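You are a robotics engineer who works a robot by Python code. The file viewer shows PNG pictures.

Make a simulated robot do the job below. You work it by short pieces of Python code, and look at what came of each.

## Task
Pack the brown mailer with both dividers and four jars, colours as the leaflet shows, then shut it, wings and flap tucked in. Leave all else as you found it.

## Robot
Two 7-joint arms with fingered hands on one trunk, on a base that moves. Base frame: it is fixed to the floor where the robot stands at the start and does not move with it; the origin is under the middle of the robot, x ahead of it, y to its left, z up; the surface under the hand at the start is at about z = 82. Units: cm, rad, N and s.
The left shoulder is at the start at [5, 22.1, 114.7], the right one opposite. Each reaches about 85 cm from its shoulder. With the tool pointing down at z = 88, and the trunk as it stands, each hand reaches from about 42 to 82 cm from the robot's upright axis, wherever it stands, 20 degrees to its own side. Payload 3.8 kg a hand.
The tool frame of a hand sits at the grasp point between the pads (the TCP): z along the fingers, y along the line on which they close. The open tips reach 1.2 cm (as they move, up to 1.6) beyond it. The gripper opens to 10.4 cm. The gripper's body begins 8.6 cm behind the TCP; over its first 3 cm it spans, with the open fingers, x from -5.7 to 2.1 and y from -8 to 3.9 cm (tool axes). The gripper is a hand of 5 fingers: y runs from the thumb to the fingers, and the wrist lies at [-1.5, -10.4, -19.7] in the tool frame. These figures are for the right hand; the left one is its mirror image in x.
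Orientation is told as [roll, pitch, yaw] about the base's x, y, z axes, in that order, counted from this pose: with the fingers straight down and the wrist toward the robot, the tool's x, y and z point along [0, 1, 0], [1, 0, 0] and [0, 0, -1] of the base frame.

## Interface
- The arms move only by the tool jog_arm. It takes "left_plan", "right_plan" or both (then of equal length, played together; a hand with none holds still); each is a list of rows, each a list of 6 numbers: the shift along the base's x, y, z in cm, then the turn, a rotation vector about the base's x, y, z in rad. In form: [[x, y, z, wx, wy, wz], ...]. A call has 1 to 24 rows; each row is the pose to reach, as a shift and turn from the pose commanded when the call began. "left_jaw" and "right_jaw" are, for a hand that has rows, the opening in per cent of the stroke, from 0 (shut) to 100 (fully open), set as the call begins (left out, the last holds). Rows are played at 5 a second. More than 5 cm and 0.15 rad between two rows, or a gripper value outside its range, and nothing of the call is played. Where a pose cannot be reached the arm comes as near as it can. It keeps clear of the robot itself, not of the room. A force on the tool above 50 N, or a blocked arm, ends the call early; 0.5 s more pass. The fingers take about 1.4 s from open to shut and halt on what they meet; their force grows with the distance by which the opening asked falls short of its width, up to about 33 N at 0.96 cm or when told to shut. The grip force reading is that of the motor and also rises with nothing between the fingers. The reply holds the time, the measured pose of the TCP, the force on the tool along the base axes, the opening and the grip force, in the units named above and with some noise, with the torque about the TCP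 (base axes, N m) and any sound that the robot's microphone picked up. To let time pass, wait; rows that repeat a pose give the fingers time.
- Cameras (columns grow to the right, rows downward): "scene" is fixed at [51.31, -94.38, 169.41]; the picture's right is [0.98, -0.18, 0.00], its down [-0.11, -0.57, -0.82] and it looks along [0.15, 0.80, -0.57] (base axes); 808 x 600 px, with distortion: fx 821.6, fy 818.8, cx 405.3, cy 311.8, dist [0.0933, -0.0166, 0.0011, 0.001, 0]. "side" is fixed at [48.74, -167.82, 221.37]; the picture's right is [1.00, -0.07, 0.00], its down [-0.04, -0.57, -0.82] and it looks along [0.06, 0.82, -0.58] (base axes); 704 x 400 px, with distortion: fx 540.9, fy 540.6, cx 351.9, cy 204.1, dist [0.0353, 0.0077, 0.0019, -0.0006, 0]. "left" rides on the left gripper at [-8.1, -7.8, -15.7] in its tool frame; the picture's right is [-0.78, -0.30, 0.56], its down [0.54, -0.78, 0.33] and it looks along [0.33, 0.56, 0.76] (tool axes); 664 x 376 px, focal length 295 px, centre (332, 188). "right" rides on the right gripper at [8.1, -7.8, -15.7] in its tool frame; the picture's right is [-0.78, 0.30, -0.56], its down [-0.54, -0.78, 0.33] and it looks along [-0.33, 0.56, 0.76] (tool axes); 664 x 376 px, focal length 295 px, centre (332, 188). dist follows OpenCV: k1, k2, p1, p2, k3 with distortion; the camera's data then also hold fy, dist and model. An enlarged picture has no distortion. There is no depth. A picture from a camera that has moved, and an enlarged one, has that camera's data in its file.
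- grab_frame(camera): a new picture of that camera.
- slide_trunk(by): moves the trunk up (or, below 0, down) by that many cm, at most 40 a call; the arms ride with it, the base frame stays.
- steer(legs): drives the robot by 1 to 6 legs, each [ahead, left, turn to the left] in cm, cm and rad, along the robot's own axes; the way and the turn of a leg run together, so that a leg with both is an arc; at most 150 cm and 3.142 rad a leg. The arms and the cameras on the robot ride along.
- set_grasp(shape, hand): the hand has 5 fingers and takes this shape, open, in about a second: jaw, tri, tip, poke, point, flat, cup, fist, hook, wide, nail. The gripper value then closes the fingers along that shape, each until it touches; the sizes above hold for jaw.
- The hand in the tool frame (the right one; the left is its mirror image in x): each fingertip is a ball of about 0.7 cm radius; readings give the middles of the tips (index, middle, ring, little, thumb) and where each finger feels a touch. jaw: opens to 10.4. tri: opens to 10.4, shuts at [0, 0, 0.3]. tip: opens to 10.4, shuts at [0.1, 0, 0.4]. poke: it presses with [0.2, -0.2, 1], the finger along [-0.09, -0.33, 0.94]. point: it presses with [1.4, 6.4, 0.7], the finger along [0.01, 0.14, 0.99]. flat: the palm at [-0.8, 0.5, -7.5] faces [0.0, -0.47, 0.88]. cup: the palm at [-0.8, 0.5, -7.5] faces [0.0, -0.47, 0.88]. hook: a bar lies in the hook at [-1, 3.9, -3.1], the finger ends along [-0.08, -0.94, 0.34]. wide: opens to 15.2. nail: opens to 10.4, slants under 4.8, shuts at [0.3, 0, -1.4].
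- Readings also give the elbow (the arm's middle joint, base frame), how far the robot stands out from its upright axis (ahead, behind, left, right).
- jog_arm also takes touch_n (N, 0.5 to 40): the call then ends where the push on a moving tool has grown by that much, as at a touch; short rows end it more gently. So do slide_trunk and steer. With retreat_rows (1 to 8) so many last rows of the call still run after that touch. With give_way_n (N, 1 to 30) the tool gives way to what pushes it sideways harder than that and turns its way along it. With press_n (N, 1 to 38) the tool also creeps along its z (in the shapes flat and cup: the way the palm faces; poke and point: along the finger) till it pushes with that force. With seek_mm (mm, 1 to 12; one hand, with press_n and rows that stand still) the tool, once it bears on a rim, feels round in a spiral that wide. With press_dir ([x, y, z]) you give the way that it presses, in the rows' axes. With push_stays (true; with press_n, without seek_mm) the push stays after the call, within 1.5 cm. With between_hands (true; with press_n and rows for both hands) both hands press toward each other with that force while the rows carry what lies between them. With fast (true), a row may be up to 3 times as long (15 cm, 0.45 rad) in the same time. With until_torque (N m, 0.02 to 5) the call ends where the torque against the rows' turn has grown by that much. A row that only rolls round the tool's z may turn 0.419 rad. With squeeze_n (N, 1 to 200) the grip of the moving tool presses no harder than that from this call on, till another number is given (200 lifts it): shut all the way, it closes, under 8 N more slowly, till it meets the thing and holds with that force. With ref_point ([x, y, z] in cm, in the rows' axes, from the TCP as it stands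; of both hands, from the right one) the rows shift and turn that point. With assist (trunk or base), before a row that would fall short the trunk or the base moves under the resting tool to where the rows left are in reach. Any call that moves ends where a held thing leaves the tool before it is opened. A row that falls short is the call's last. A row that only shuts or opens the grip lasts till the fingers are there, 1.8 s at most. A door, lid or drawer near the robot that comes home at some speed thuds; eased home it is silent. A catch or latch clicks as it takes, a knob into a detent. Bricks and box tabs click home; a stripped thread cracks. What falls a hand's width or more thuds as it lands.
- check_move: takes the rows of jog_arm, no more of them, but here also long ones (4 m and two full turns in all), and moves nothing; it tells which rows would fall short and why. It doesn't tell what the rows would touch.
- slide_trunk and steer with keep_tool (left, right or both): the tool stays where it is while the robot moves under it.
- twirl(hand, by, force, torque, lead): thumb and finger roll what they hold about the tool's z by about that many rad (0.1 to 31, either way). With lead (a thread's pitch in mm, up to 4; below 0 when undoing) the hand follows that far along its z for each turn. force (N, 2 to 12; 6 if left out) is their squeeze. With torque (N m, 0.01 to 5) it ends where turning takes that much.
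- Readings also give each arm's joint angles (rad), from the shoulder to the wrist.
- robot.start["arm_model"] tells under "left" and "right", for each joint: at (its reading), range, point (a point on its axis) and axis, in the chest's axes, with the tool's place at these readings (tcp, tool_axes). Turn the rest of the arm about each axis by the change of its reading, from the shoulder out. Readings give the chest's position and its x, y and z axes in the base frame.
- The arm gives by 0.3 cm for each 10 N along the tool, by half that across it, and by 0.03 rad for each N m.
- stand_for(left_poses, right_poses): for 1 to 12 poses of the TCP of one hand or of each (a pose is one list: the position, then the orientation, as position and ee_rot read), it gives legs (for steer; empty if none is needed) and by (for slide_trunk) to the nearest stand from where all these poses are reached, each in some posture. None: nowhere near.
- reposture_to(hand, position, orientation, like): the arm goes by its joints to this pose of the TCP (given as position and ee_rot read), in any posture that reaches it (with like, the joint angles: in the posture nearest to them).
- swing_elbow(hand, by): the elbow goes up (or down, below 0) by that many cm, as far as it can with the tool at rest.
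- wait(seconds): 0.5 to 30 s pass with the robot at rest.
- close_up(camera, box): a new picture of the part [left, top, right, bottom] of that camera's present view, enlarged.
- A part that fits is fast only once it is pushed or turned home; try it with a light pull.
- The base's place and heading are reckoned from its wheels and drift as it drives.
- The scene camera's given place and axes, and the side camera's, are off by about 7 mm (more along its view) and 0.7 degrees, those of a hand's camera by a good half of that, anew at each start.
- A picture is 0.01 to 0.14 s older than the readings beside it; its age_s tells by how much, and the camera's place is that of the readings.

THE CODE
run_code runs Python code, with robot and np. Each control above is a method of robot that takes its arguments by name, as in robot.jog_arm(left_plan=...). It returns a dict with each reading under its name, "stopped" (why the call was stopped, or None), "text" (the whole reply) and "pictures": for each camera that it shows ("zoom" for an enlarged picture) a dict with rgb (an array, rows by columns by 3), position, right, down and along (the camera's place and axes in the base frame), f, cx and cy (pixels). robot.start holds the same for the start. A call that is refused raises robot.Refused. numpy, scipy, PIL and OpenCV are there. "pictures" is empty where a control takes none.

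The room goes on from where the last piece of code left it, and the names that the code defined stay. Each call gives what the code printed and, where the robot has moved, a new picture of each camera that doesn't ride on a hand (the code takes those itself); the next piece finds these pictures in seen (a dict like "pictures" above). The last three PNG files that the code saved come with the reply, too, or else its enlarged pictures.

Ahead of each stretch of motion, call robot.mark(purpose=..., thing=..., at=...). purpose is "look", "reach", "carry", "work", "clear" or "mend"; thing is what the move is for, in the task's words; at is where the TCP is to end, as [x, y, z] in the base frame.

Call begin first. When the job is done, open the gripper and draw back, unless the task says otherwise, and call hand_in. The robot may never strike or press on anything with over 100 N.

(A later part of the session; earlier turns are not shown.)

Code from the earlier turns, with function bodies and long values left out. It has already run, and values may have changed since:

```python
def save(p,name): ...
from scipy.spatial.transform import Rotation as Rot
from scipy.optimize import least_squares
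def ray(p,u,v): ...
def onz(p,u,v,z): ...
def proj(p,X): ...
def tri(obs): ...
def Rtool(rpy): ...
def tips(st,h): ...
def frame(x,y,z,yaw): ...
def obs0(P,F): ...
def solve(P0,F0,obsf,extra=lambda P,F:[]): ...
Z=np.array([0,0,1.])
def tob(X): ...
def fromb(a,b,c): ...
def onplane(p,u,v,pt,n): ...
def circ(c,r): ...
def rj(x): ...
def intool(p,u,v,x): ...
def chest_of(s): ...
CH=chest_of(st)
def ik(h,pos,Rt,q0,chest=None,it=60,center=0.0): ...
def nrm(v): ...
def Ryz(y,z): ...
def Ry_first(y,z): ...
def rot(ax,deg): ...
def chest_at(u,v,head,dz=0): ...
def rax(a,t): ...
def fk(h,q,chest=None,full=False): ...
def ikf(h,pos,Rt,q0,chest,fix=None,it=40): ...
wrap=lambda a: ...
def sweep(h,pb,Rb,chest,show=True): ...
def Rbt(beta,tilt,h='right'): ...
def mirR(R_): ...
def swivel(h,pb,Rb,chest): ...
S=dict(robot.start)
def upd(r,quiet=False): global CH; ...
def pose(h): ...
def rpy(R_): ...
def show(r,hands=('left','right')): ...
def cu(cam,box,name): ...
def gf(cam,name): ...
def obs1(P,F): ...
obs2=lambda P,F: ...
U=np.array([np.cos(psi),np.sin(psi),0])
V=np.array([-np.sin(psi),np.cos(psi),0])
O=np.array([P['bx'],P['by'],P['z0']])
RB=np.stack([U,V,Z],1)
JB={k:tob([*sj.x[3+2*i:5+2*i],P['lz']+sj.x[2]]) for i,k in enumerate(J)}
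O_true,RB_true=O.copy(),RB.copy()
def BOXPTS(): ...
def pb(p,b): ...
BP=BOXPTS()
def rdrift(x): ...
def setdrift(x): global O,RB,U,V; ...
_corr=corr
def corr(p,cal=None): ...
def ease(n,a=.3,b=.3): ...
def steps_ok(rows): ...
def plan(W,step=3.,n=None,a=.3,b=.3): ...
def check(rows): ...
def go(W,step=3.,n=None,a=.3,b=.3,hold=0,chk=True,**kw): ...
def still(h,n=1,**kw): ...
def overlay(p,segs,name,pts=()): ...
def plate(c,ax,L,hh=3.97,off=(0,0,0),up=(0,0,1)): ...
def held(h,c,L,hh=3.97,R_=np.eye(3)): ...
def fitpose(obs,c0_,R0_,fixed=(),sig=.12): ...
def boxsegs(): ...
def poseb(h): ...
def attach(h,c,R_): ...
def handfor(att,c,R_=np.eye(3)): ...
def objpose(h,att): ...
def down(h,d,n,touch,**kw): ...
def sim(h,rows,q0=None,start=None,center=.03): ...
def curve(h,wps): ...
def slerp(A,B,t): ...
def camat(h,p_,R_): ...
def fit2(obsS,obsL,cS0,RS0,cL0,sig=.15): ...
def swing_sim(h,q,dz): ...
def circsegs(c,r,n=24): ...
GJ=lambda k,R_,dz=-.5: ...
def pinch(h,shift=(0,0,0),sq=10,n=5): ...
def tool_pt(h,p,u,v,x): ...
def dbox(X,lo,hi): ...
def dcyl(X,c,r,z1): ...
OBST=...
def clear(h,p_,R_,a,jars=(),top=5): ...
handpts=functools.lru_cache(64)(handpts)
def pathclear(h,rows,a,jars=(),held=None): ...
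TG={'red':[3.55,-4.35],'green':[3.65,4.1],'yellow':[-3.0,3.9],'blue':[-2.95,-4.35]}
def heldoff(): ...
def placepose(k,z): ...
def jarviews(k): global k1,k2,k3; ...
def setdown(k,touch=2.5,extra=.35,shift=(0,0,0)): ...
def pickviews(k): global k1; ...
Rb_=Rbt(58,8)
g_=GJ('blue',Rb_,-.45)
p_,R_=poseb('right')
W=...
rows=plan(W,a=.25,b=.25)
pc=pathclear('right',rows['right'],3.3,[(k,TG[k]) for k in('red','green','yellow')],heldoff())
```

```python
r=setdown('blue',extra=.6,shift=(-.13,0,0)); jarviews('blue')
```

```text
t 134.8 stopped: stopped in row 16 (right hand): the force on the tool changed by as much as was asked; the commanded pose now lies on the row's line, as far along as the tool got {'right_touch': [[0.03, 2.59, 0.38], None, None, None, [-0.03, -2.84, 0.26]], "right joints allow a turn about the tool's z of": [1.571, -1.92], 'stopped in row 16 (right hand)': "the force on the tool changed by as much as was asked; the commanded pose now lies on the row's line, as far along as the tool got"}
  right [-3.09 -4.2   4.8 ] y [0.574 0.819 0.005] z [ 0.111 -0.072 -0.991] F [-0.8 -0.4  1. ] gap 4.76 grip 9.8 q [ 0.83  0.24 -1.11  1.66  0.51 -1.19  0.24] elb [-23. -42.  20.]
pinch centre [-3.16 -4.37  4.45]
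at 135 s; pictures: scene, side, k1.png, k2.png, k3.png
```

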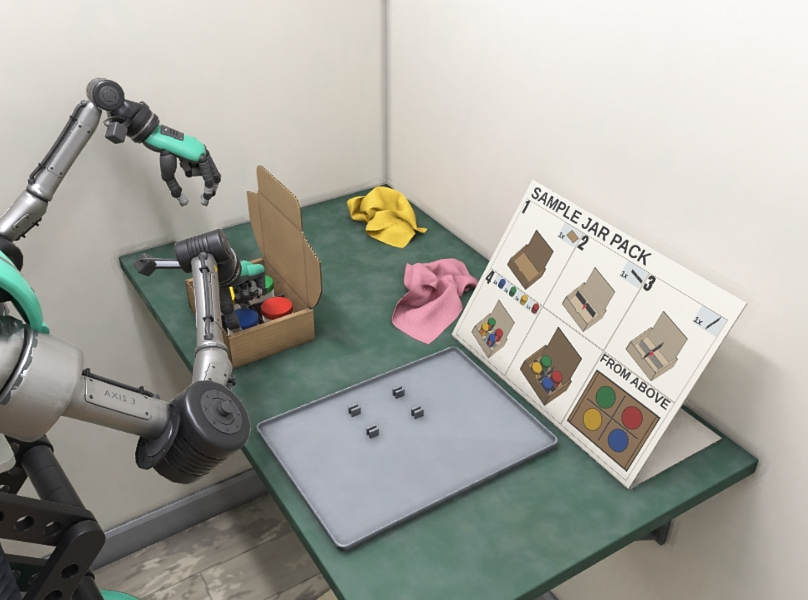

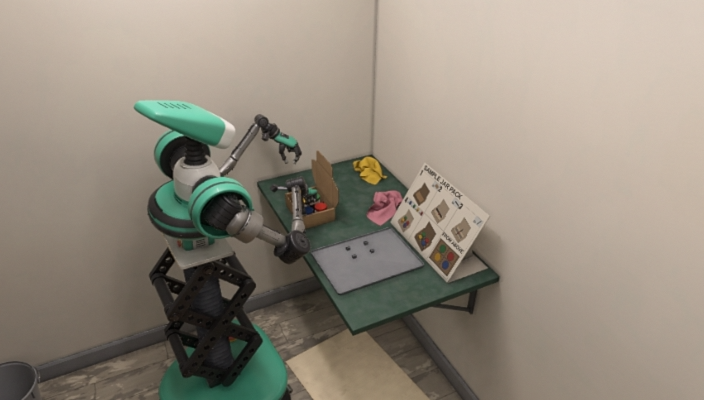

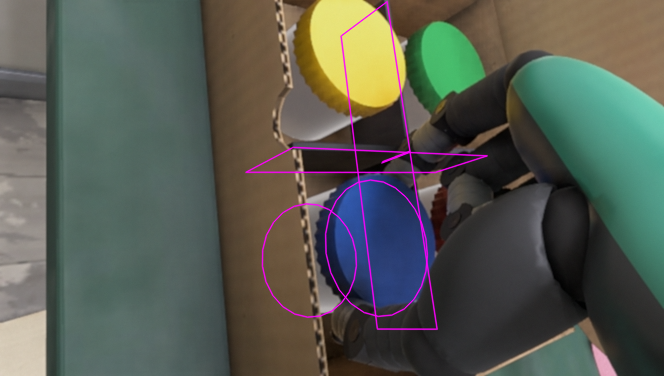

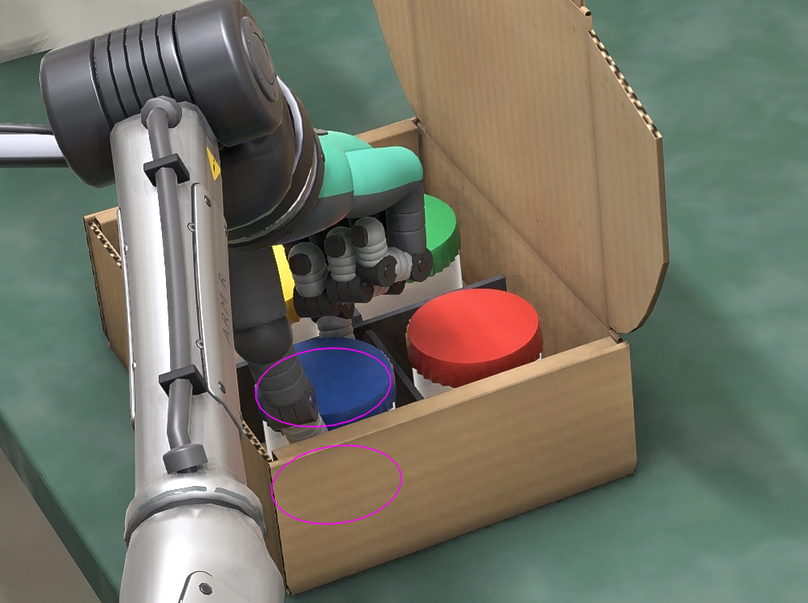

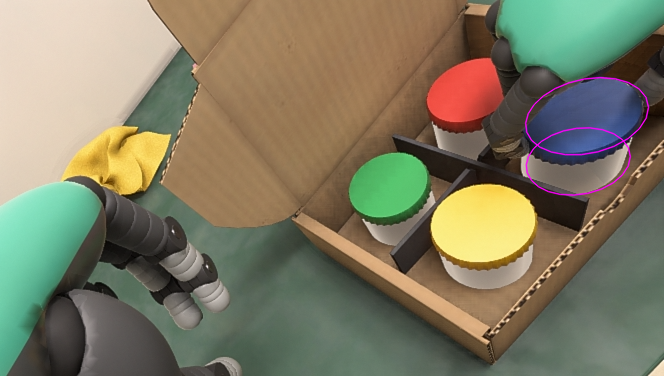

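```python
robot.mark(purpose='clear',thing='blue jar',at=fromb(-3,-5,11).tolist())
r=still('right',1,right_jaw=55); print(S['right_fingertips'])
HG=np.array([7.38,0,6.33]); LS=14.35; CV=8.75; FT=5.5
eV=np.array([0,1.,0])
WING=np.array([(0.5,0),(0.6,1.25),(1.6,2.5),(3.75,4.0),(6.3,5.4),(11.8,5.35),(13.7,0.15),(13.7,0)])
FLAP=np.array([(-8.55,0),(-8.55,3),(-8.25,4.25),(-7.3,5.17),(-6.05,FT),(6.05,FT),(7.3,5.17),(8.25,4.25),(8.55,3),(8.55,0)])
def lidax(al): a_=np.radians(al); return np.array([-np.cos(a_),0,np.sin(a_)]),np.array([np.sin(a_),0,np.cos(a_)])
def wingax(al,w,sg):
    es,n_=lidax(al); w=np.radians(w); return sg*eV*np.cos(w)-n_*np.sin(w), n_*np.cos(w)+sg*eV*np.sin(w)
def flapax(al,ph):
    es,n_=lidax(al); p_=np.radians(ph); return es*np.cos(p_)-n_*np.sin(p_), n_*np.cos(p_)+es*np.sin(p_)
def panels(al,wl,wr,ph):
    es,n_=lidax(al)
    out={'lid':(HG,es,eV,np.array([(0,-CV),(LS,-CV),(LS,CV),(0,CV)]))}
    out['wingL']=(HG+CV*eV,es,wingax(al,wl,1)[0],WING); out['wingR']=(HG-CV*eV,es,wingax(al,wr,-1)[0],WING)
    out['flap']=(HG+LS*es,eV,flapax(al,ph)[0],FLAP)
    return out
def lidsegs(*st_):
    sg=[]
    for o_,a_,b_,pl_ in panels(*st_).values():
        X=o_+np.outer(pl_[:,0],a_)+np.outer(pl_[:,1],b_); sg+=list(zip(X,np.roll(X,-1,0)))
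    return sg
k1=cu('scene',[200,150,370,330],'k1.png'); overlay(k1,lidsegs(90,0,0,0),'k1.png')
k2=cu('side',[290,140,360,215],'k2.png'); overlay(k2,lidsegs(90,0,0,0),'k2.png')
k3=cu('left',[330,0,600,200],'k3.png'); overlay(k3,lidsegs(90,0,0,0),'k3.png')
```

```text
t 136.1 stopped: None {'left_mean force': [-0.15, 0.06, -0.11], 'right_mean force': [0.08, 0.1, 0.42], "right joints allow a turn about the tool's z of": [1.571, -1.92]}
  right [-3.19 -4.29  4.87] y [0.574 0.819 0.005] z [ 0.111 -0.072 -0.991] F [ 0.2 -0.3  0.1] gap 5.79 grip 0.0 q [ 0.83  0.25 -1.11  1.66  0.51 -1.18  0.24] elb [-23. -42.  20.]
[[-0.01, 3.45, 0.38], [-0.91, -0.25, -5.17], [-2.51, -0.59, -5.99], [-3.59, -0.81, -6.61], [-0.01, -3.73, 0.33]]
at 136 s; pictures: scene, side, k1.png, k2.png, k3.png
```

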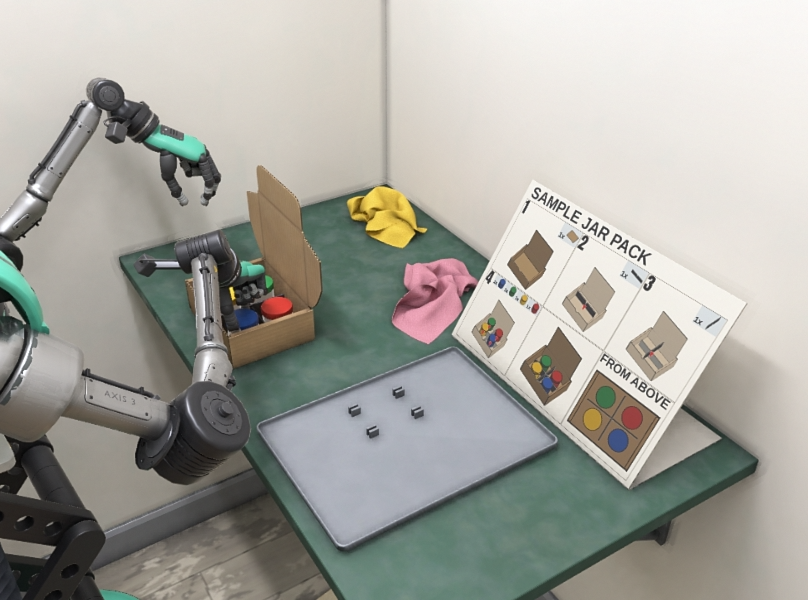

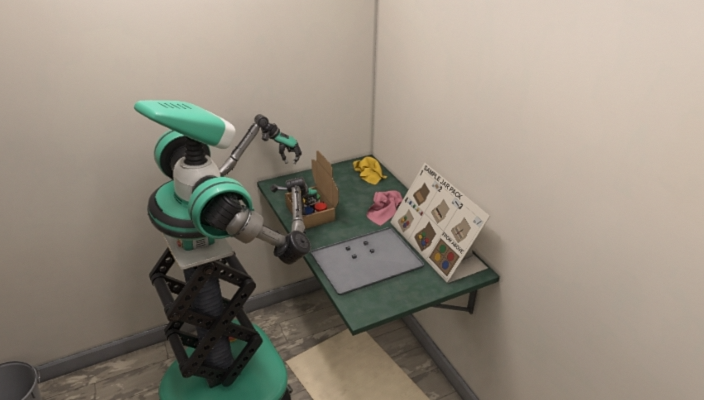

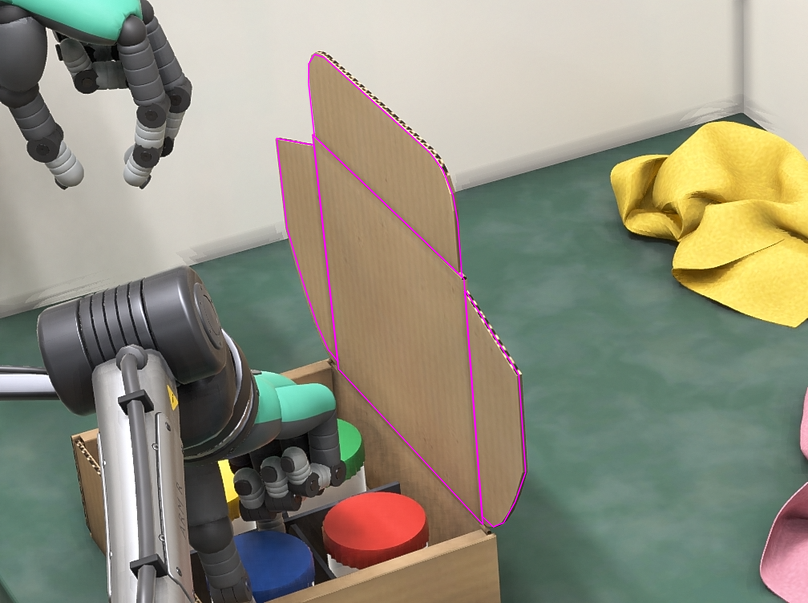

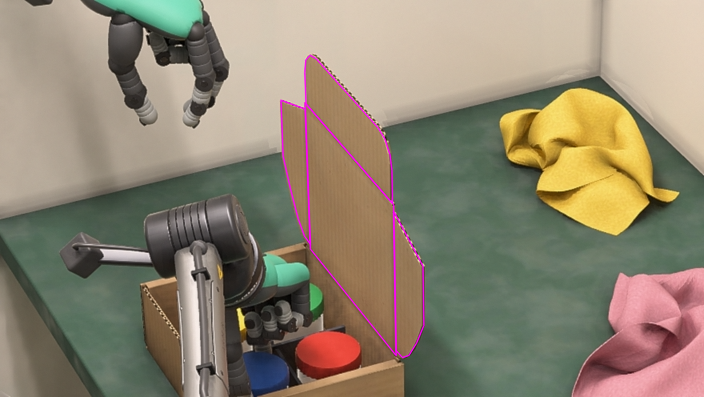

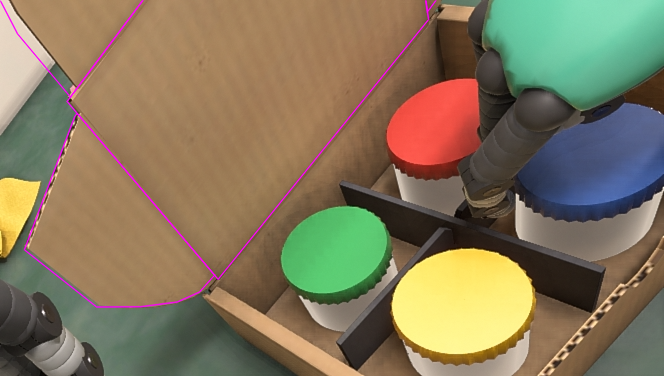

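```python
HG=np.array([7.46,0,6.33]); FT=5.6
FLAP=np.array([(-8.25,0),(-8.25,3.1),(-7.95,4.35),(-7.0,5.27),(-5.75,FT),(5.75,FT),(7.0,5.27),(7.95,4.35),(8.25,3.1),(8.25,0)])
from matplotlib.path import Path as MPath
def dpoly(X,o_,a_,b_,pl_):
    Y=X-o_; q=np.c_[Y@a_,Y@b_]; h_=Y@np.cross(a_,b_)
    A=pl_; B=np.roll(pl_,-1,0); E=B-A
    t=np.clip(((q[:,None]-A)*E).sum(2)/(E*E).sum(1),0,1); d=np.linalg.norm(q[:,None]-A-t[...,None]*E,axis=2).min(1)
    d[MPath(pl_).contains_points(q)]=0
    return np.hypot(d,h_)-.15
OB2={k:v for k,v in OBST.items() if k in('front','wallL','wallR')}; OB2['table']=([-13.6,-70,-3],[50,36,0]); OB2['wall']=([-100,35.5,-80],[100,40,100]); OB2['jars']=([-5.8,-7,0],[6.4,7,5])
def handw(h,p_,R_,a):
    nm,X,rr=handpts(round(a,2))
    if h=='left': X=X*[-1,1,1]
    return nm,np.array(p_)+X@R_.T,rr
def clear2(h,p_,R_,a,st_,skip=(),top=3):
    nm,X,rr=handw(h,p_,R_,a); out=[]
    for k,pn in panels(*st_).items():
        d=dpoly(X,*pn)-rr
        for i in range(len(nm)):
            if (k,nm[i]) in skip: d[i]=9
        i=d.argmin(); out.append((round(float(d[i]),2),k,nm[i]))
    for k,(lo,hi) in OB2.items():
        d=dbox(X,lo,hi)-rr; i=d.argmin(); out.append((round(float(d[i]),2),k,nm[i]))
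    return sorted(out)[:top]
def handhand(pl,Rl,al,pr,Rr,ar):
    n1,X1,r1=handw('left',pl,Rl,al); n2,X2,r2=handw('right',pr,Rr,ar)
    d=np.linalg.norm(X1[:,None]-X2,axis=2)-r1[:,None]-r2; i,j=np.unravel_index(d.argmin(),d.shape); return round(float(d[i,j]),1),n1[i],n2[j]
bythumb=lambda A,R_,a: np.array(A)-R_@[0,-a,.3]
byindex=lambda B,R_,a: np.array(B)-R_@[0,a,.38]
aR=3.55
Rsup=Ry_first([.72,.05,.69],[.6,.55,-.6]); print(Rsup.round(2))
Bsup=np.array([7.46-.15-.68-.05,-7.9,6.33+10.8]); psup=byindex(Bsup,Rsup,aR)
for st_ in((90,0,0,0),(90,0,0,70),(90,0,0,108),(90,0,0,120)): print('sup',st_,clear2('right',psup,Rsup,aR,st_,skip=[('lid','itip')]))
print([ (round(m,2),e.round(0)) for m,q,e in swivel('right',psup,Rsup,CH) if m>.1])
aL=3.55
Rfl=Ry_first([.93,-.25,.1],[0.1,-.1,-1])
def flapthumb(al,ph,t=4.2,v=3.): d,m=flapax(al,ph); return HG+LS*lidax(al)[0]+v*eV+t*d+.87*m
for ph in(-12,0,30,60,90,106):
    p_=bythumb(flapthumb(90,ph),Rfl,aL); print('flap',ph,p_.round(1),clear2('left',p_,Rfl,aL,(90,0,0,max(ph,0)),skip=[('flap','ttip')]),handhand(p_,Rfl,aL,psup,Rsup,aR))
print([ (round(m,2),e.round(0)) for m,q,e in swivel('left',bythumb(flapthumb(90,-12),Rfl,aL),Rfl,CH) if m>.1])
def wingthumb(al,w,sg,s,t): d,m=wingax(al,w,sg); return HG+sg*CV*eV+s*lidax(al)[0]+t*d+.87*m
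for nm,Rw_ in (('a',Ry_first([.85,-.4,.3],[.05,-.5,-.85])),('b',Ry_first([.88,-.42,.15],[-.1,-.5,-.85]))):
  print(Rw_.round(2))
  for w in(-25,-12,0,30,60,90):
    p_=bythumb(wingthumb(90,w,1,10.3,4.),Rw_,2.9); print(nm,w,p_.round(1),(p_+Rw_@[0,2.9,.38]).round(1),clear2('left',p_,Rw_,2.9,(90,max(w,0),0,85),skip=[('wingL','ttip')]),(p_+Rw_@[1.5,-10.4,-19.7]).round(0))
```

```text
Traceback (most recent call last):
  File "code76", line 4, in <module>
    from matplotlib.path import Path as MPath
ModuleNotFoundError: No module named 'matplotlib'
at 136 s; pictures: none, as the robot has not moved
```

```python
def dpoly(X,o_,a_,b_,pl_):
    Y=X-o_; q=np.c_[Y@a_,Y@b_]; h_=Y@np.cross(a_,b_)
    A=pl_; B=np.roll(pl_,-1,0); E=B-A
    t=np.clip(((q[:,None]-A)*E).sum(2)/(E*E).sum(1),0,1); d=np.linalg.norm(q[:,None]-A-t[...,None]*E,axis=2).min(1)
    cr=E[:,0]*(q[:,None,1]-A[:,1])-E[:,1]*(q[:,None,0]-A[:,0]); d[(cr>=0).all(1)|(cr<=0).all(1)]=0
    return np.hypot(d,h_)-.15
OB2={k:v for k,v in OBST.items() if k in('front','wallL','wallR')}; OB2['table']=([-13.6,-70,-3],[50,36,0]); OB2['wall']=([-100,35.5,-80],[100,40,100]); OB2['jars']=([-5.8,-7,0],[6.4,7,5])
def handw(h,p_,R_,a):
    nm,X,rr=handpts(round(a,2))
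    if h=='left': X=X*[-1,1,1]
    return nm,np.array(p_)+X@R_.T,rr
def clear2(h,p_,R_,a,st_,skip=(),top=3):
    nm,X,rr=handw(h,p_,R_,a); out=[]
    for k,pn in panels(*st_).items():
        d=dpoly(X,*pn)-rr
        for i in range(len(nm)):
            if (k,nm[i]) in skip: d[i]=9
        i=d.argmin(); out.append((round(float(d[i]),2),k,nm[i]))
    for k,(lo,hi) in OB2.items():
        d=dbox(X,lo,hi)-rr; i=d.argmin(); out.append((round(float(d[i]),2),k,nm[i]))
    return sorted(out)[:top]
def handhand(pl,Rl,al,pr,Rr,ar):
    n1,X1,r1=handw('left',pl,Rl,al); n2,X2,r2=handw('right',pr,Rr,ar)
    d=np.linalg.norm(X1[:,None]-X2,axis=2)-r1[:,None]-r2; i,j=np.unravel_index(d.argmin(),d.shape); return round(float(d[i,j]),1),n1[i],n2[j]
bythumb=lambda A,R_,a: np.array(A)-R_@[0,-a,.3]
byindex=lambda B,R_,a: np.array(B)-R_@[0,a,.38]
aR=3.55
Rsup=Ry_first([.72,.05,.69],[.6,.55,-.6]); print(Rsup.round(2))
Bsup=np.array([7.46-.15-.68-.05,-7.9,6.33+10.8]); psup=byindex(Bsup,Rsup,aR)
for st_ in((90,0,0,0),(90,0,0,70),(90,0,0,108),(90,0,0,120)): print('sup',st_,clear2('right',psup,Rsup,aR,st_,skip=[('lid','itip')]))
print([ (round(float(m),2),e.round(0).tolist()) for m,q,e in swivel('right',psup,Rsup,CH) if m>.1])
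aL=3.55
Rfl=Ry_first([.93,-.25,.1],[0.1,-.1,-1])
def flapthumb(al,ph,t=4.2,v=3.): d,m=flapax(al,ph); return HG+LS*lidax(al)[0]+v*eV+t*d+.87*m
for ph in(-12,0,30,60,90,106):
    p_=bythumb(flapthumb(90,ph),Rfl,aL); print('flap',ph,p_.round(1),clear2('left',p_,Rfl,aL,(90,0,0,max(ph,0)),skip=[('flap','ttip')]),handhand(p_,Rfl,aL,psup,Rsup,aR))
print([ (round(float(m),2),e.round(0).tolist()) for m,q,e in swivel('left',bythumb(flapthumb(90,-12),Rfl,aL),Rfl,CH) if m>.1])
def wingthumb(al,w,sg,s,t): d,m=wingax(al,w,sg); return HG+sg*CV*eV+s*lidax(al)[0]+t*d+.87*m
for nm,Rw_ in (('a',Ry_first([.85,-.4,.3],[.05,-.5,-.85])),('b',Ry_first([.88,-.42,.15],[-.1,-.5,-.85]))):
  print(Rw_.round(2))
  for w in(-25,-12,0,30,60,90):
    p_=bythumb(wingthumb(90,w,1,10.3,4.),Rw_,2.9); print(nm,w,p_.round(1),(p_+Rw_@[0,2.9,.38]).round(1),clear2('left',p_,Rw_,2.9,(90,max(w,0),0,85),skip=[('wingL','ttip')]),(p_+Rw_@[1.5,-10.4,-19.7]).round(0))
```

```text
[[-0.41  0.72  0.56]
 [ 0.84  0.05  0.54]
 [ 0.36  0.69 -0.63]]
sup (90, 0, 0, 0) [(0.22, 'lid', 'idist'), (0.3, 'wingR', 'iDIP'), (1.43, 'flap', 'imid')]
sup (90, 0, 0, 70) [(0.22, 'lid', 'idist'), (0.3, 'wingR', 'iDIP'), (0.52, 'flap', 'iPIP')]
sup (90, 0, 0, 108) [(0.12, 'flap', 'imid'), (0.22, 'lid', 'idist'), (0.3, 'wingR', 'iDIP')]
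sup (90, 0, 0, 120) [(-0.08, 'flap', 'imid'), (0.22, 'lid', 'idist'), (0.3, 'wingR', 'iDIP')]
[(0.29, [-43.0, -35.0, 11.0]), (0.61, [-34.0, -47.0, 14.0]), (0.61, [-27.0, -51.0, 20.0]), (0.61, [-22.0, -52.0, 27.0])]
flap -12 [12.6  2.1 25.3] [(-0.06, 'flap', 'tIP'), (3.42, 'lid', 'ttip'), (6.68, 'wingL', 'ttip')] (11.7, 'ttip', 'iDIP')
flap 0 [11.7  2.1 25.5] [(-0.58, 'flap', 'tdist'), (3.42, 'lid', 'ttip'), (6.7, 'wingL', 'ttip')] (11.7, 'ttip', 'iDIP')
flap 30 [ 9.5  2.1 25.4] [(0.12, 'flap', 'tdist'), (3.42, 'lid', 'ttip'), (6.69, 'wingL', 'ttip')] (11.4, 'ttip', 'iDIP')
flap 60 [ 7.6  2.1 24.2] [(0.58, 'flap', 'tdist'), (3.42, 'lid', 'ttip'), (6.59, 'wingL', 'ttip')] (10.7, 'itip', 'iDIP')
flap 90 [ 6.6  2.1 22.2] [(0.87, 'flap', 'tdist'), (2.21, 'lid', 'itip'), (5.78, 'wingL', 'lit')] (9.5, 'itip', 'iDIP')
flap 106 [ 6.6  2.1 21. ] [(0.93, 'flap', 'tdist'), (1.74, 'lid', 'itip'), (4.72, 'wingL', 'lit')] (9.1, 'itip', 'itip')
[(0.74, [-26.0, 22.0, 31.0]), (0.53, [-25.0, 16.0, 26.0]), (0.38, [-24.0, 6.0, 23.0])]
[[ 0.5   0.86  0.06]
 [ 0.76 -0.41 -0.51]
 [-0.42  0.3  -0.86]]
a -25 [12.4 11.  17.8] [14.9  9.6 18.3] [(0.34, 'wingL', 'tIP'), (3.22, 'lid', 'ttip'), (3.78, 'wall', 'drum')] [ 3. 26. 31.]
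a -12 [11.6 11.5 17.8] [14.1 10.1 18.3] [(-0.45, 'wingL', 'tIP'), (3.22, 'lid', 'ttip'), (3.31, 'wall', 'drum')] [ 2. 27. 31.]
a 0 [10.8 11.7 17.8] [13.3 10.4 18.3] [(-0.84, 'wingL', 'tprox'), (3.04, 'wall', 'drum'), (3.22, 'lid', 'ttip')] [ 1. 27. 31.]
a 30 [ 8.7 11.6 17.8] [11.2 10.3 18.3] [(-0.36, 'wingL', 'tIP'), (3.14, 'wall', 'drum'), (3.22, 'lid', 'itip')] [-1. 27. 31.]
a 60 [ 6.9 10.5 17.8] [ 9.4  9.1 18.3] [(0.31, 'wingL', 'tdist'), (1.18, 'lid', 'itip'), (1.73, 'flap', 'iDIP')] [-3. 26. 31.]
a 90 [ 5.9  8.6 17.8] [ 8.5  7.2 18.3] [(0.17, 'lid', 'itip'), (0.56, 'wingL', 'mid'), (0.57, 'flap', 'iDIP')] [-3. 24. 31.]
[[ 0.44  0.89 -0.1 ]
 [ 0.75 -0.43 -0.51]
 [-0.49  0.15 -0.86]]
b -25 [12.6 10.9 17.3] [15.1  9.5 17.4] [(0.68, 'wingL', 'tIP'), (3.22, 'lid', 'ttip'), (3.74, 'wall', 'drum')] [ 6. 26. 32.]
b -12 [11.8 11.4 17.3] [14.3 10.  17.4] [(-0.08, 'wingL', 'tIP'), (3.22, 'lid', 'ttip'), (3.26, 'wall', 'drum')] [ 5. 27. 32.]
b 0 [10.9 11.7 17.3] [13.5 10.2 17.4] [(-0.67, 'wingL', 'tIP'), (3.0, 'wall', 'drum'), (3.22, 'lid', 'ttip')] [ 4. 27. 32.]
b 30 [ 8.8 11.6 17.3] [11.4 10.1 17.4] [(-0.08, 'wingL', 'tIP'), (3.1, 'wall', 'drum'), (3.22, 'lid', 'ttip')] [ 2. 27. 32.]
b 60 [ 7.  10.4 17.3] [ 9.6  9.  17.4] [(0.37, 'wingL', 'tdist'), (1.32, 'lid', 'itip'), (2.43, 'flap', 'iDIP')] [ 0. 26. 32.]
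b 90 [ 6.1  8.5 17.3] [ 8.6  7.1 17.4] [(0.34, 'lid', 'itip'), (0.5, 'wingL', 'mid'), (1.07, 'flap', 'mid')] [-1. 24. 32.]
at 136 s; pictures: none, as the robot has not moved
```

```python
Bsup=np.array([7.46-.15-.68-.05,-8.15,6.33+10.2]); psup=byindex(Bsup,Rsup,aR)
def Rflap(ph): return Ry_first([.95,-.25,np.interp(ph,[0,106],[-.08,.12])],[0.1,-.1,-1])
def flappose(ph,al=90): R_=Rflap(ph); return bythumb(flapthumb(al,ph,4.2,4.5),R_,aL),R_
p_,R_=poseb('right'); pl,Rl_=poseb('left'); pf,Rf=flappose(-22)
W={'right':[(p_+[0,0,3],R_),(p_+[0,-1,6.5],slerp(R_,Rsup,.12)),(psup+[-2,0,-.3],Rsup),(psup,Rsup)],
   'left':[([4,16.5,23.5],slerp(Rl_,Rf,.4)),(pf+[-.3,8,1.2],Rf),(pf,Rf)]}
rows=plan(W,a=.25,b=.3)
def rowsposes(h,rows):
    p0,R0_=pose(h); return [(RB.T@(p0+r_[:3]-O),RB.T@Rot.from_rotvec(r_[3:]).as_matrix()@R0_) for r_ in rows]
for h,a_ in(('right',aR),('left',aL)):
    ps=rowsposes(h,rows[h]); print(h,len(ps),sorted([(clear2(h,*x,a_,(90,0,0,0),top=1)[0],i) for i,x in enumerate(ps) if i>3])[:3])
    o=sim(h,rows[h]); print('   ',o[-1][0].round(2),o[-1][1],'max elbow v',max(x[1][1] for x in o))
print(min(handhand(*a_,aL,*b_,aR) for a_,b_ in zip(rowsposes('left',rows['left']),rowsposes('right',rows['right']))), check(rows))
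```

```text
right 16 [((0.05, 'lid', 'itip'), 15), ((0.39, 'lid', 'itip'), 14), ((1.28, 'lid', 'itip'), 13)]
    [ 0.27  0.28 -0.7   1.9  -0.47 -0.53  1.16] [-35.96 -44.81  12.27] max elbow v -42.12
left 16 [((0.84, 'flap', 'tIP'), 15), ((0.93, 'flap', 'tIP'), 14), ((1.12, 'flap', 'tIP'), 13)]
    [ 1.17  0.34 -0.5   1.23  0.76 -1.55  0.08] [-22.91  15.29  29.33] max elbow v 20.64
(13.5, 'ttip', 'iDIP') True
at 136 s; pictures: scene, side
```

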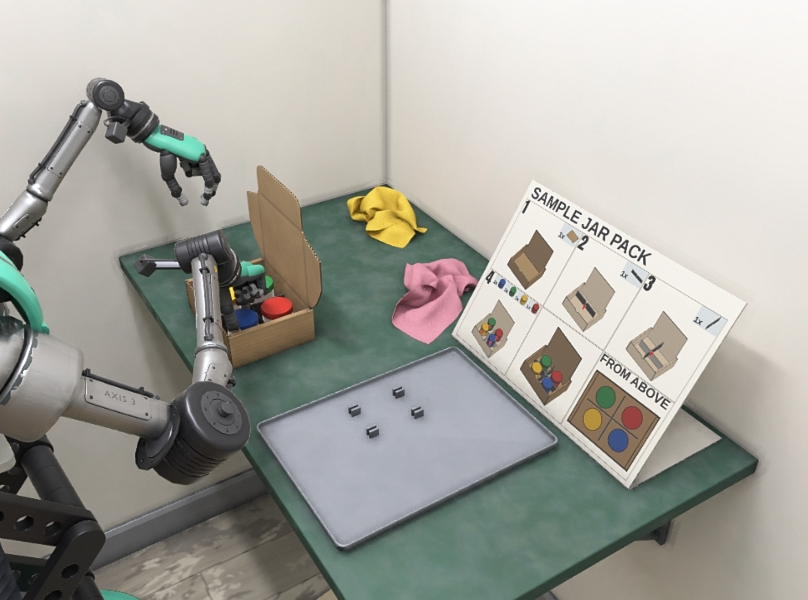

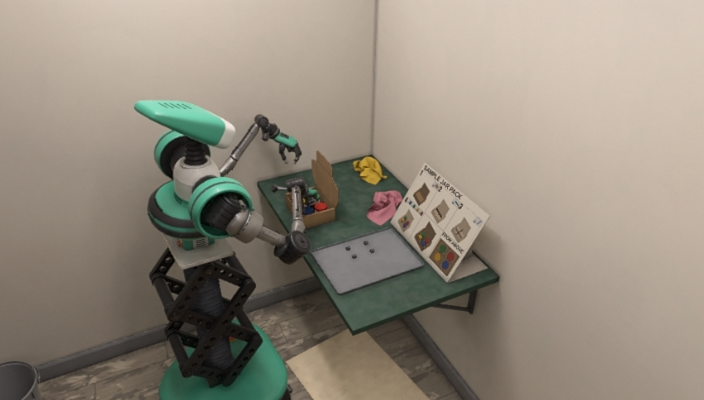

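```python
robot.mark(purpose='reach',thing='flap',at=fromb(*pf).tolist())
r=upd(robot.set_grasp(shape='tip',hand='left'),True)
go(W,a=.25,b=.3,n=19,left_jaw=55)
print(S['left_fingertips'],[tob(x) for x in tips(S,'left')[[0,4]]],[tob(x) for x in tips(S,'right')[[0,4]]])
def lidviews(st_=None,box=[180,110,380,370]):
    global k1,k2,k3
    k1=cu('scene',box,'k1.png'); k2=gf('right','k2.png'); k3=gf('left','k3.png')
    if st_:
        for p,nm in((k1,'k1.png'),(k2,'k2.png'),(k3,'k3.png')): overlay(p,lidsegs(*st_),nm)
lidviews()
```

```text
t 141.3 stopped: None {"left joints allow a turn about the tool's z of": [0.873, -1.745], "right joints allow a turn about the tool's z of": [0.524, -5.76]}
  right [ 3.97 -8.45 14.28] y [0.726 0.052 0.686] z [ 0.556  0.542 -0.63 ] F [ 0.1 -0.3  0.5] gap 5.81 grip 0.1 q [ 0.24  0.23 -0.65  1.89 -0.42 -0.51  1.06] elb [-37. -44.  12.]
  left [13.27  3.74 24.19] y [ 0.963 -0.256 -0.082] z [-0.097 -0.049 -0.994] F [ 1.2 -0.3  0.2] gap 5.78 grip 0.0 q [ 1.11  0.22 -0.31  1.23  0.57 -1.63 -0.03] elb [-23.  12.  28.]
[[-0.03, 3.58, 0.36], [0.96, -0.43, -4.66], [2.5, -0.71, -5.46], [3.57, -0.88, -6.23], [0.0, -3.73, 0.33]] [array([16.67,  2.78, 23.54]), array([ 9.64,  4.68, 24.16])] [array([ 6.69, -8.07, 16.4 ]), array([ 1.45, -8.47, 11.51])]
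at 141 s; pictures: scene, side, k1.png, k2.png, k3.png
```

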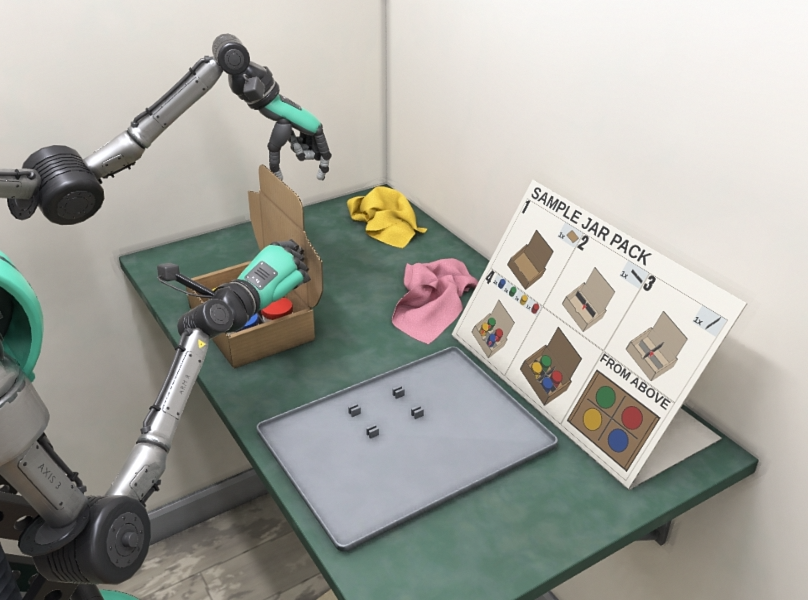

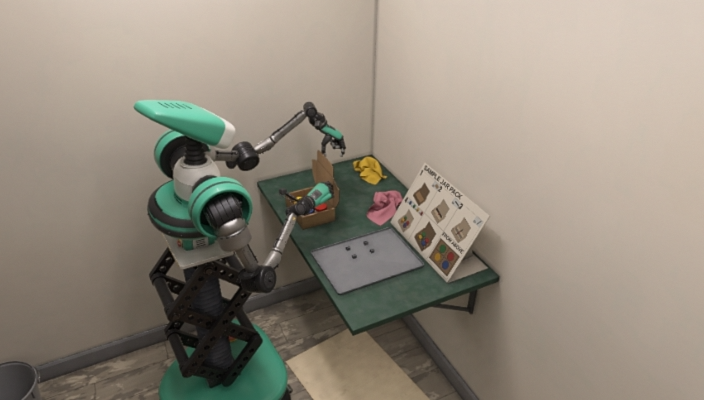

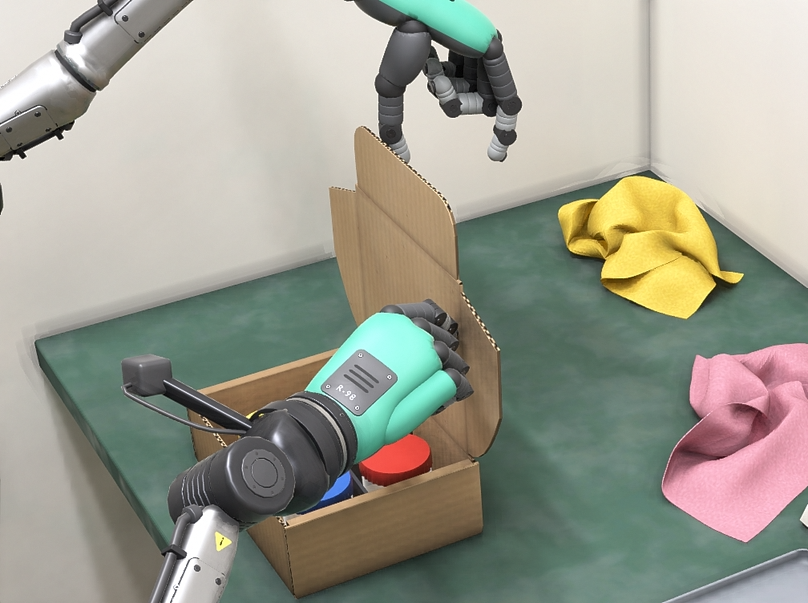

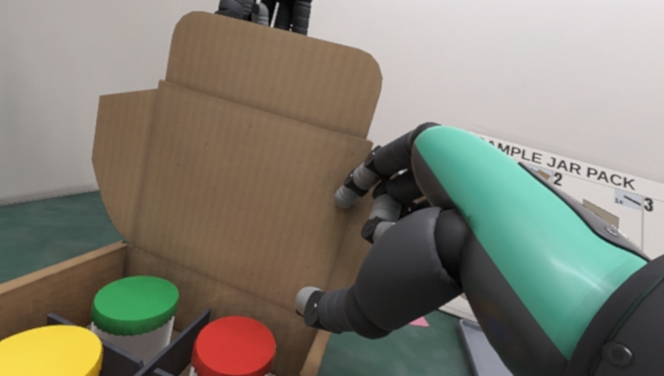

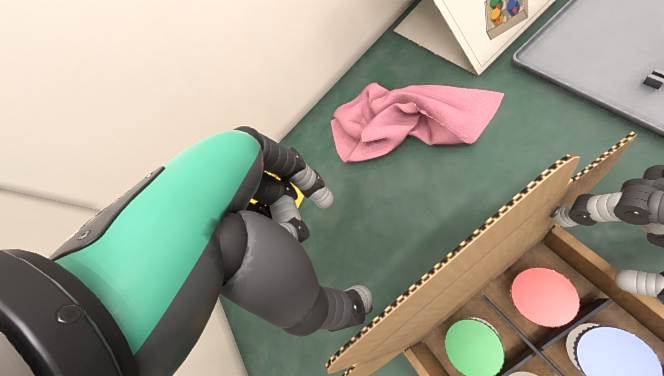

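```python
def torows(h,poses):
    p0,R0_=pose(h); return np.array([np.r_[fromb(*p_)-p0,Rot.from_matrix(RB@R_@R0_.T).as_rotvec()] for p_,R_ in poses])
def run(PS,hold=0,**kw):
    rows={h:torows(h,list(ps)+[ps[-1]]*hold) for h,ps in PS.items()}
    assert all(steps_ok(x) for x in rows.values())
    if not check(rows): raise RuntimeError('short')
    r=robot.jog_arm(**{h+'_plan':x.tolist() for h,x in rows.items()},**kw); upd(r,True); show(r,tuple(PS)); return r
robot.mark(purpose='work',thing='flap',at=fromb(*flappose(106)[0]).tolist())
r=run({'left':[flappose(x) for x in np.linspace(-16,55,11)]},hold=2,touch_n=6)
lidviews((90,0,0,55))
```

```text
t 144.1 stopped: None {'left_mean force': [-0.14, 0.44, 0.35], 'left_touch': [None, None, None, None, [-0.44, -5.09, -1.54]], 'right_mean force': [0.1, 0.04, -0.17], "left joints allow a turn about the tool's z of": [1.571, -1.047]}
  left [ 7.95  3.51 24.07] y [ 0.966 -0.257  0.021] z [ 0.002 -0.075 -0.997] F [ 0.8  0.3 -1.1] gap 5.77 grip 0.1 q [ 0.88  0.29 -0.24  1.64  0.59 -1.67  0.05] elb [-27.  15.  23.]
at 144 s; pictures: scene, side, k1.png, k2.png, k3.png
```

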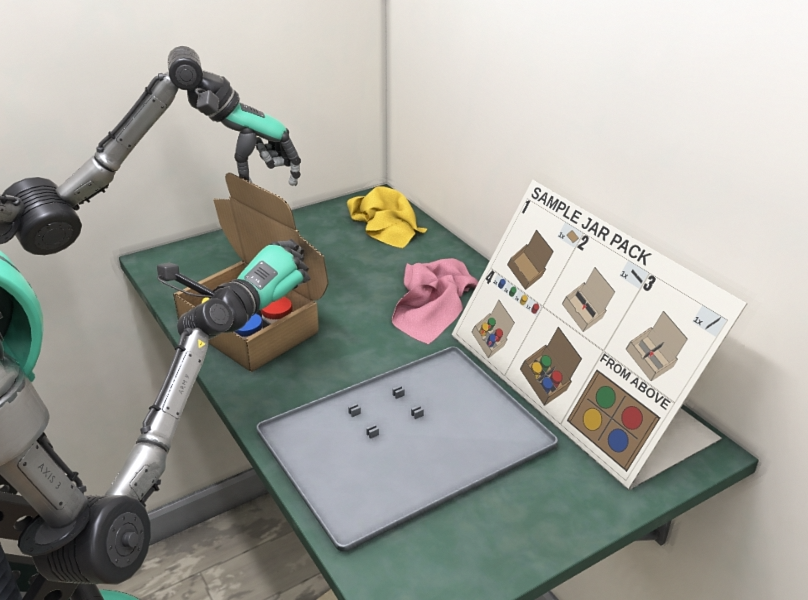

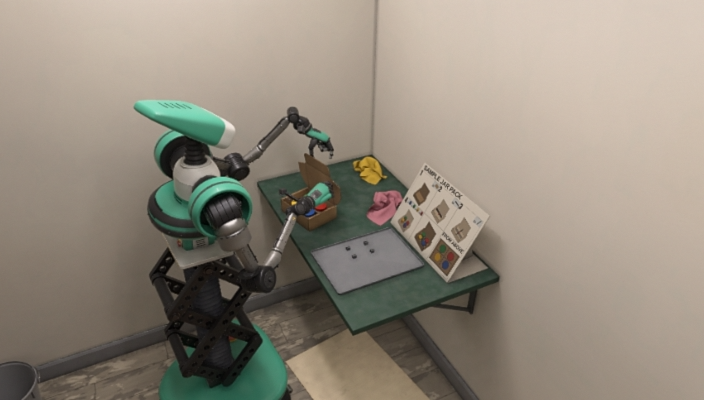

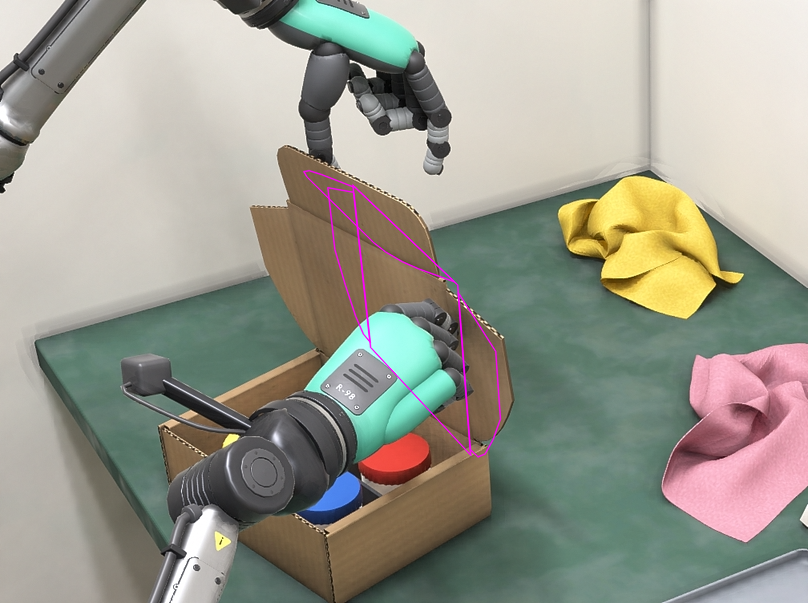

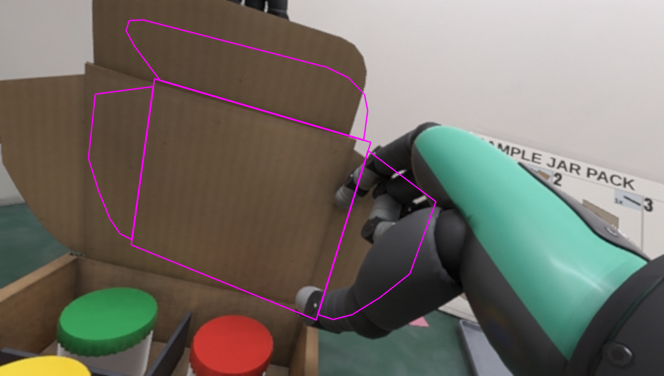

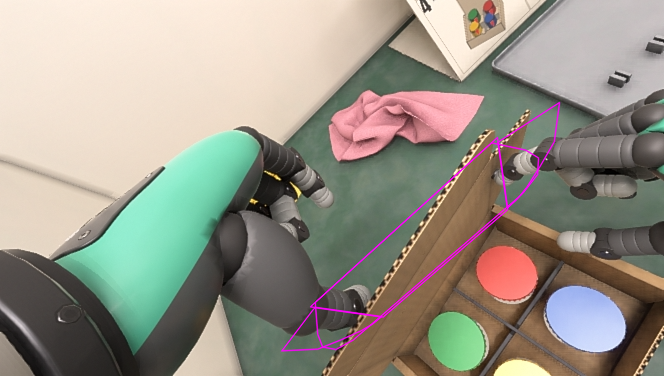

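```python
n1=cu('scene',[160,260,340,385],'n1.png')
n2=cu('scene',[200,160,345,310],'n2.png')
n3=cu('left',[330,90,664,376],'n3.png')
print(S['left_force'],S['right_force'])
```

```text
[0.6, 0.6, -1.1] [0.4, -0.1, 0.4]
at 144 s; pictures: n1.png, n2.png, n3.png
```

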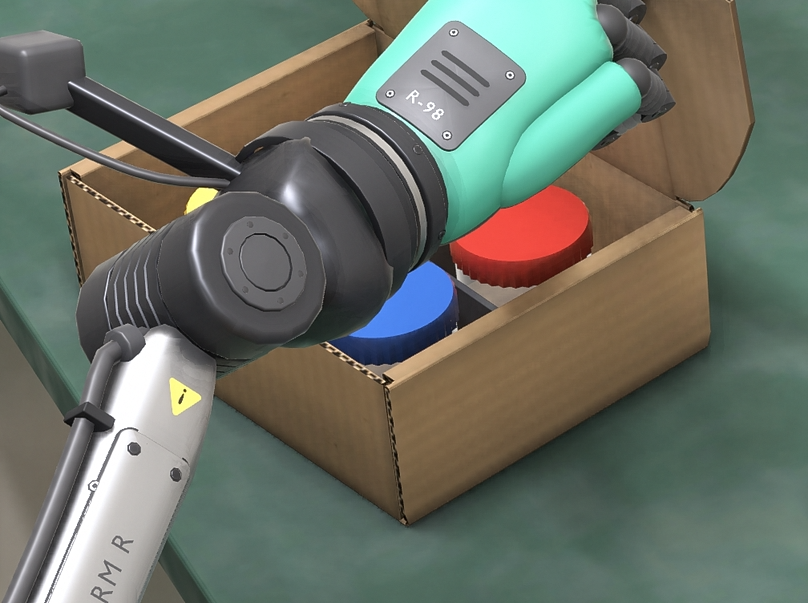

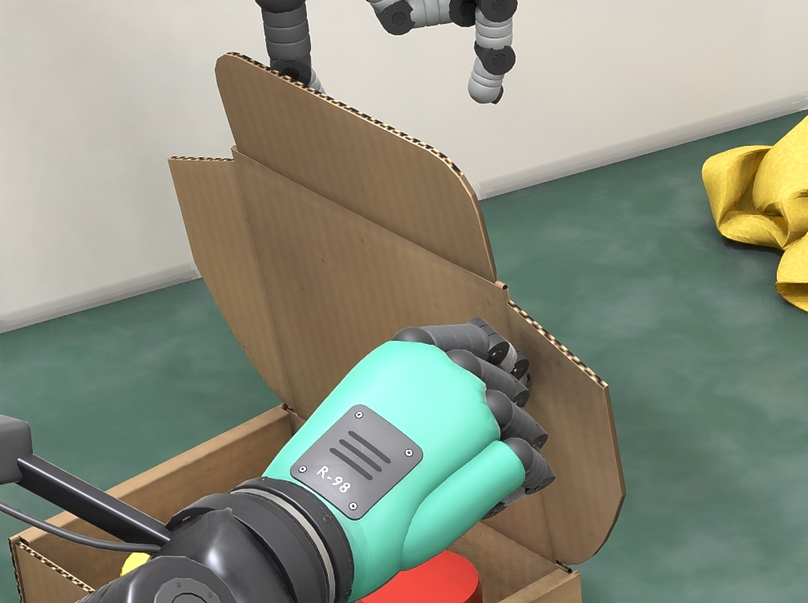

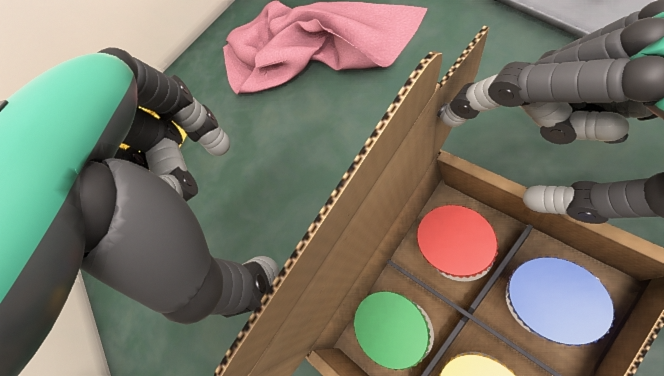

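```python
O_t,RB_t=O.copy(),RB.copy()     # table frame (the box's first place)
T_d=RB_t@RB_true.T
def corr(p,cal=None):
    q=_corr(p,cal)
    if p['cam'] in('scene','side'):
        q['position']=O_t+T_d@(q['position']-O_true)
        for k in('right','down','along'): q[k]=T_d@q[k]
    return q
def tot(X): return (RB_t.T@(np.array(X)-O_t)).round(2)
BS=dict(u=0.,v=0.,psi=0.,al=90.,wl=0.,wr=0.,ph=0.)
def setbox(bs):
    global O,RB,U,V
    O=O_t+RB_t@[bs['u'],bs['v'],0]; RB=rax(Z,np.radians(bs['psi']))@RB_t; U,V=RB[:,0].copy(),RB[:,1].copy()
def mpt(name,bs):
    if isinstance(name,str): return np.array(BP[name])
    kind=name[0]; es,n_=lidax(bs['al']); off=name[3] if len(name)>3 else 0
    if kind=='lid': return HG+name[1]*es+name[2]*eV+off*n_
    if kind in('wl','wr'):
        sg=1 if kind=='wl' else -1; d,m=wingax(bs['al'],bs[kind],sg); return HG+sg*CV*eV+name[1]*es+name[2]*d+off*m
    if kind=='fl':
        d,m=flapax(bs['al'],bs['ph']); return HG+LS*es+name[1]*eV+name[2]*d+off*m
    if kind=='pt': return np.array(name[1])
def fitbox(obs,free,apply=True):
    cs={id(o[0]):corr(o[0]) for o in obs}
    def res(x):
        bs=dict(BS,**dict(zip(free,x))); O_=O_t+RB_t@[bs['u'],bs['v'],0]; R_=rax(Z,np.radians(bs['psi']))@RB_t
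        return np.concatenate([(proj(cs[id(p)],O_+R_@mpt(nm,bs))[0]-[u,v])/2 for p,nm,u,v in obs])
    s__=least_squares(res,[BS[k] for k in free],loss='soft_l1',f_scale=1.5); sd_=np.sqrt(np.diag(np.linalg.pinv(s__.jac.T@s__.jac)))
    print({k:(round(float(x),2),round(float(e),2)) for k,x,e in zip(free,s__.x,sd_)},s__.fun.round(1))
    if apply: BS.update(dict(zip(free,map(float,s__.x)))); setbox(BS)
def ST(): return (BS['al'],BS['wl'],BS['wr'],BS['ph'])
fitbox([(n1,'FRt',386,386),(n1,'FRb',404,526),(n1,'BRt',703,209),(n1,'BRb',709,347),(n1,'FLt',58,173),(n1,'BLt',369,18),
(n2,('wl',11.8,5.35,-.15),168,157),(n2,('lid',LS,8.75,-.15),232,149),(n2,('lid',LS,-8.75),505,286),(n2,('wr',11.8,5.35),608,386),(n2,('wr',6.3,5.4),625,497),(n2,('fl',5.75,FT),240,55),(n2,('fl',-5.75,FT),441,154)],['u','v','psi','al','wl','wr','ph'])
for p,nm in((n1,'n1.png'),(n2,'n2.png'),(n3,'n3.png')): overlay(p,lidsegs(*ST())+boxsegs(),nm)
print([tob(x) for x in tips(S,'left')[[0,4]]],[tob(x) for x in tips(S,'right')[[0,4]]])
```

```text
{'u': (-0.83, 0.04), 'v': (-0.68, 0.05), 'psi': (14.95, 0.17), 'al': (83.36, 0.31), 'wl': (0.44, 1.35), 'wr': (-0.38, 0.99), 'ph': (3.64, 2.02)} [ 0.4  1.4  0.7  0.4 -0.8  1.5  0.8 -0.6 -0.2 -1.5 -0.2  0.4  0.3  0.5
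 -0.1 -0.8  0.2  0.2 -1.1 -0.2  0.1 -1.2  2.1  1.5 -7.7 -3.2]
[array([12.64, -0.05, 23.78]), array([ 6.32,  3.61, 23.66])] [array([ 5.48, -9.06, 16.56]), array([ 0.2 , -8.11, 11.52])]
at 144 s; pictures: n1.png, n2.png, n3.png
```

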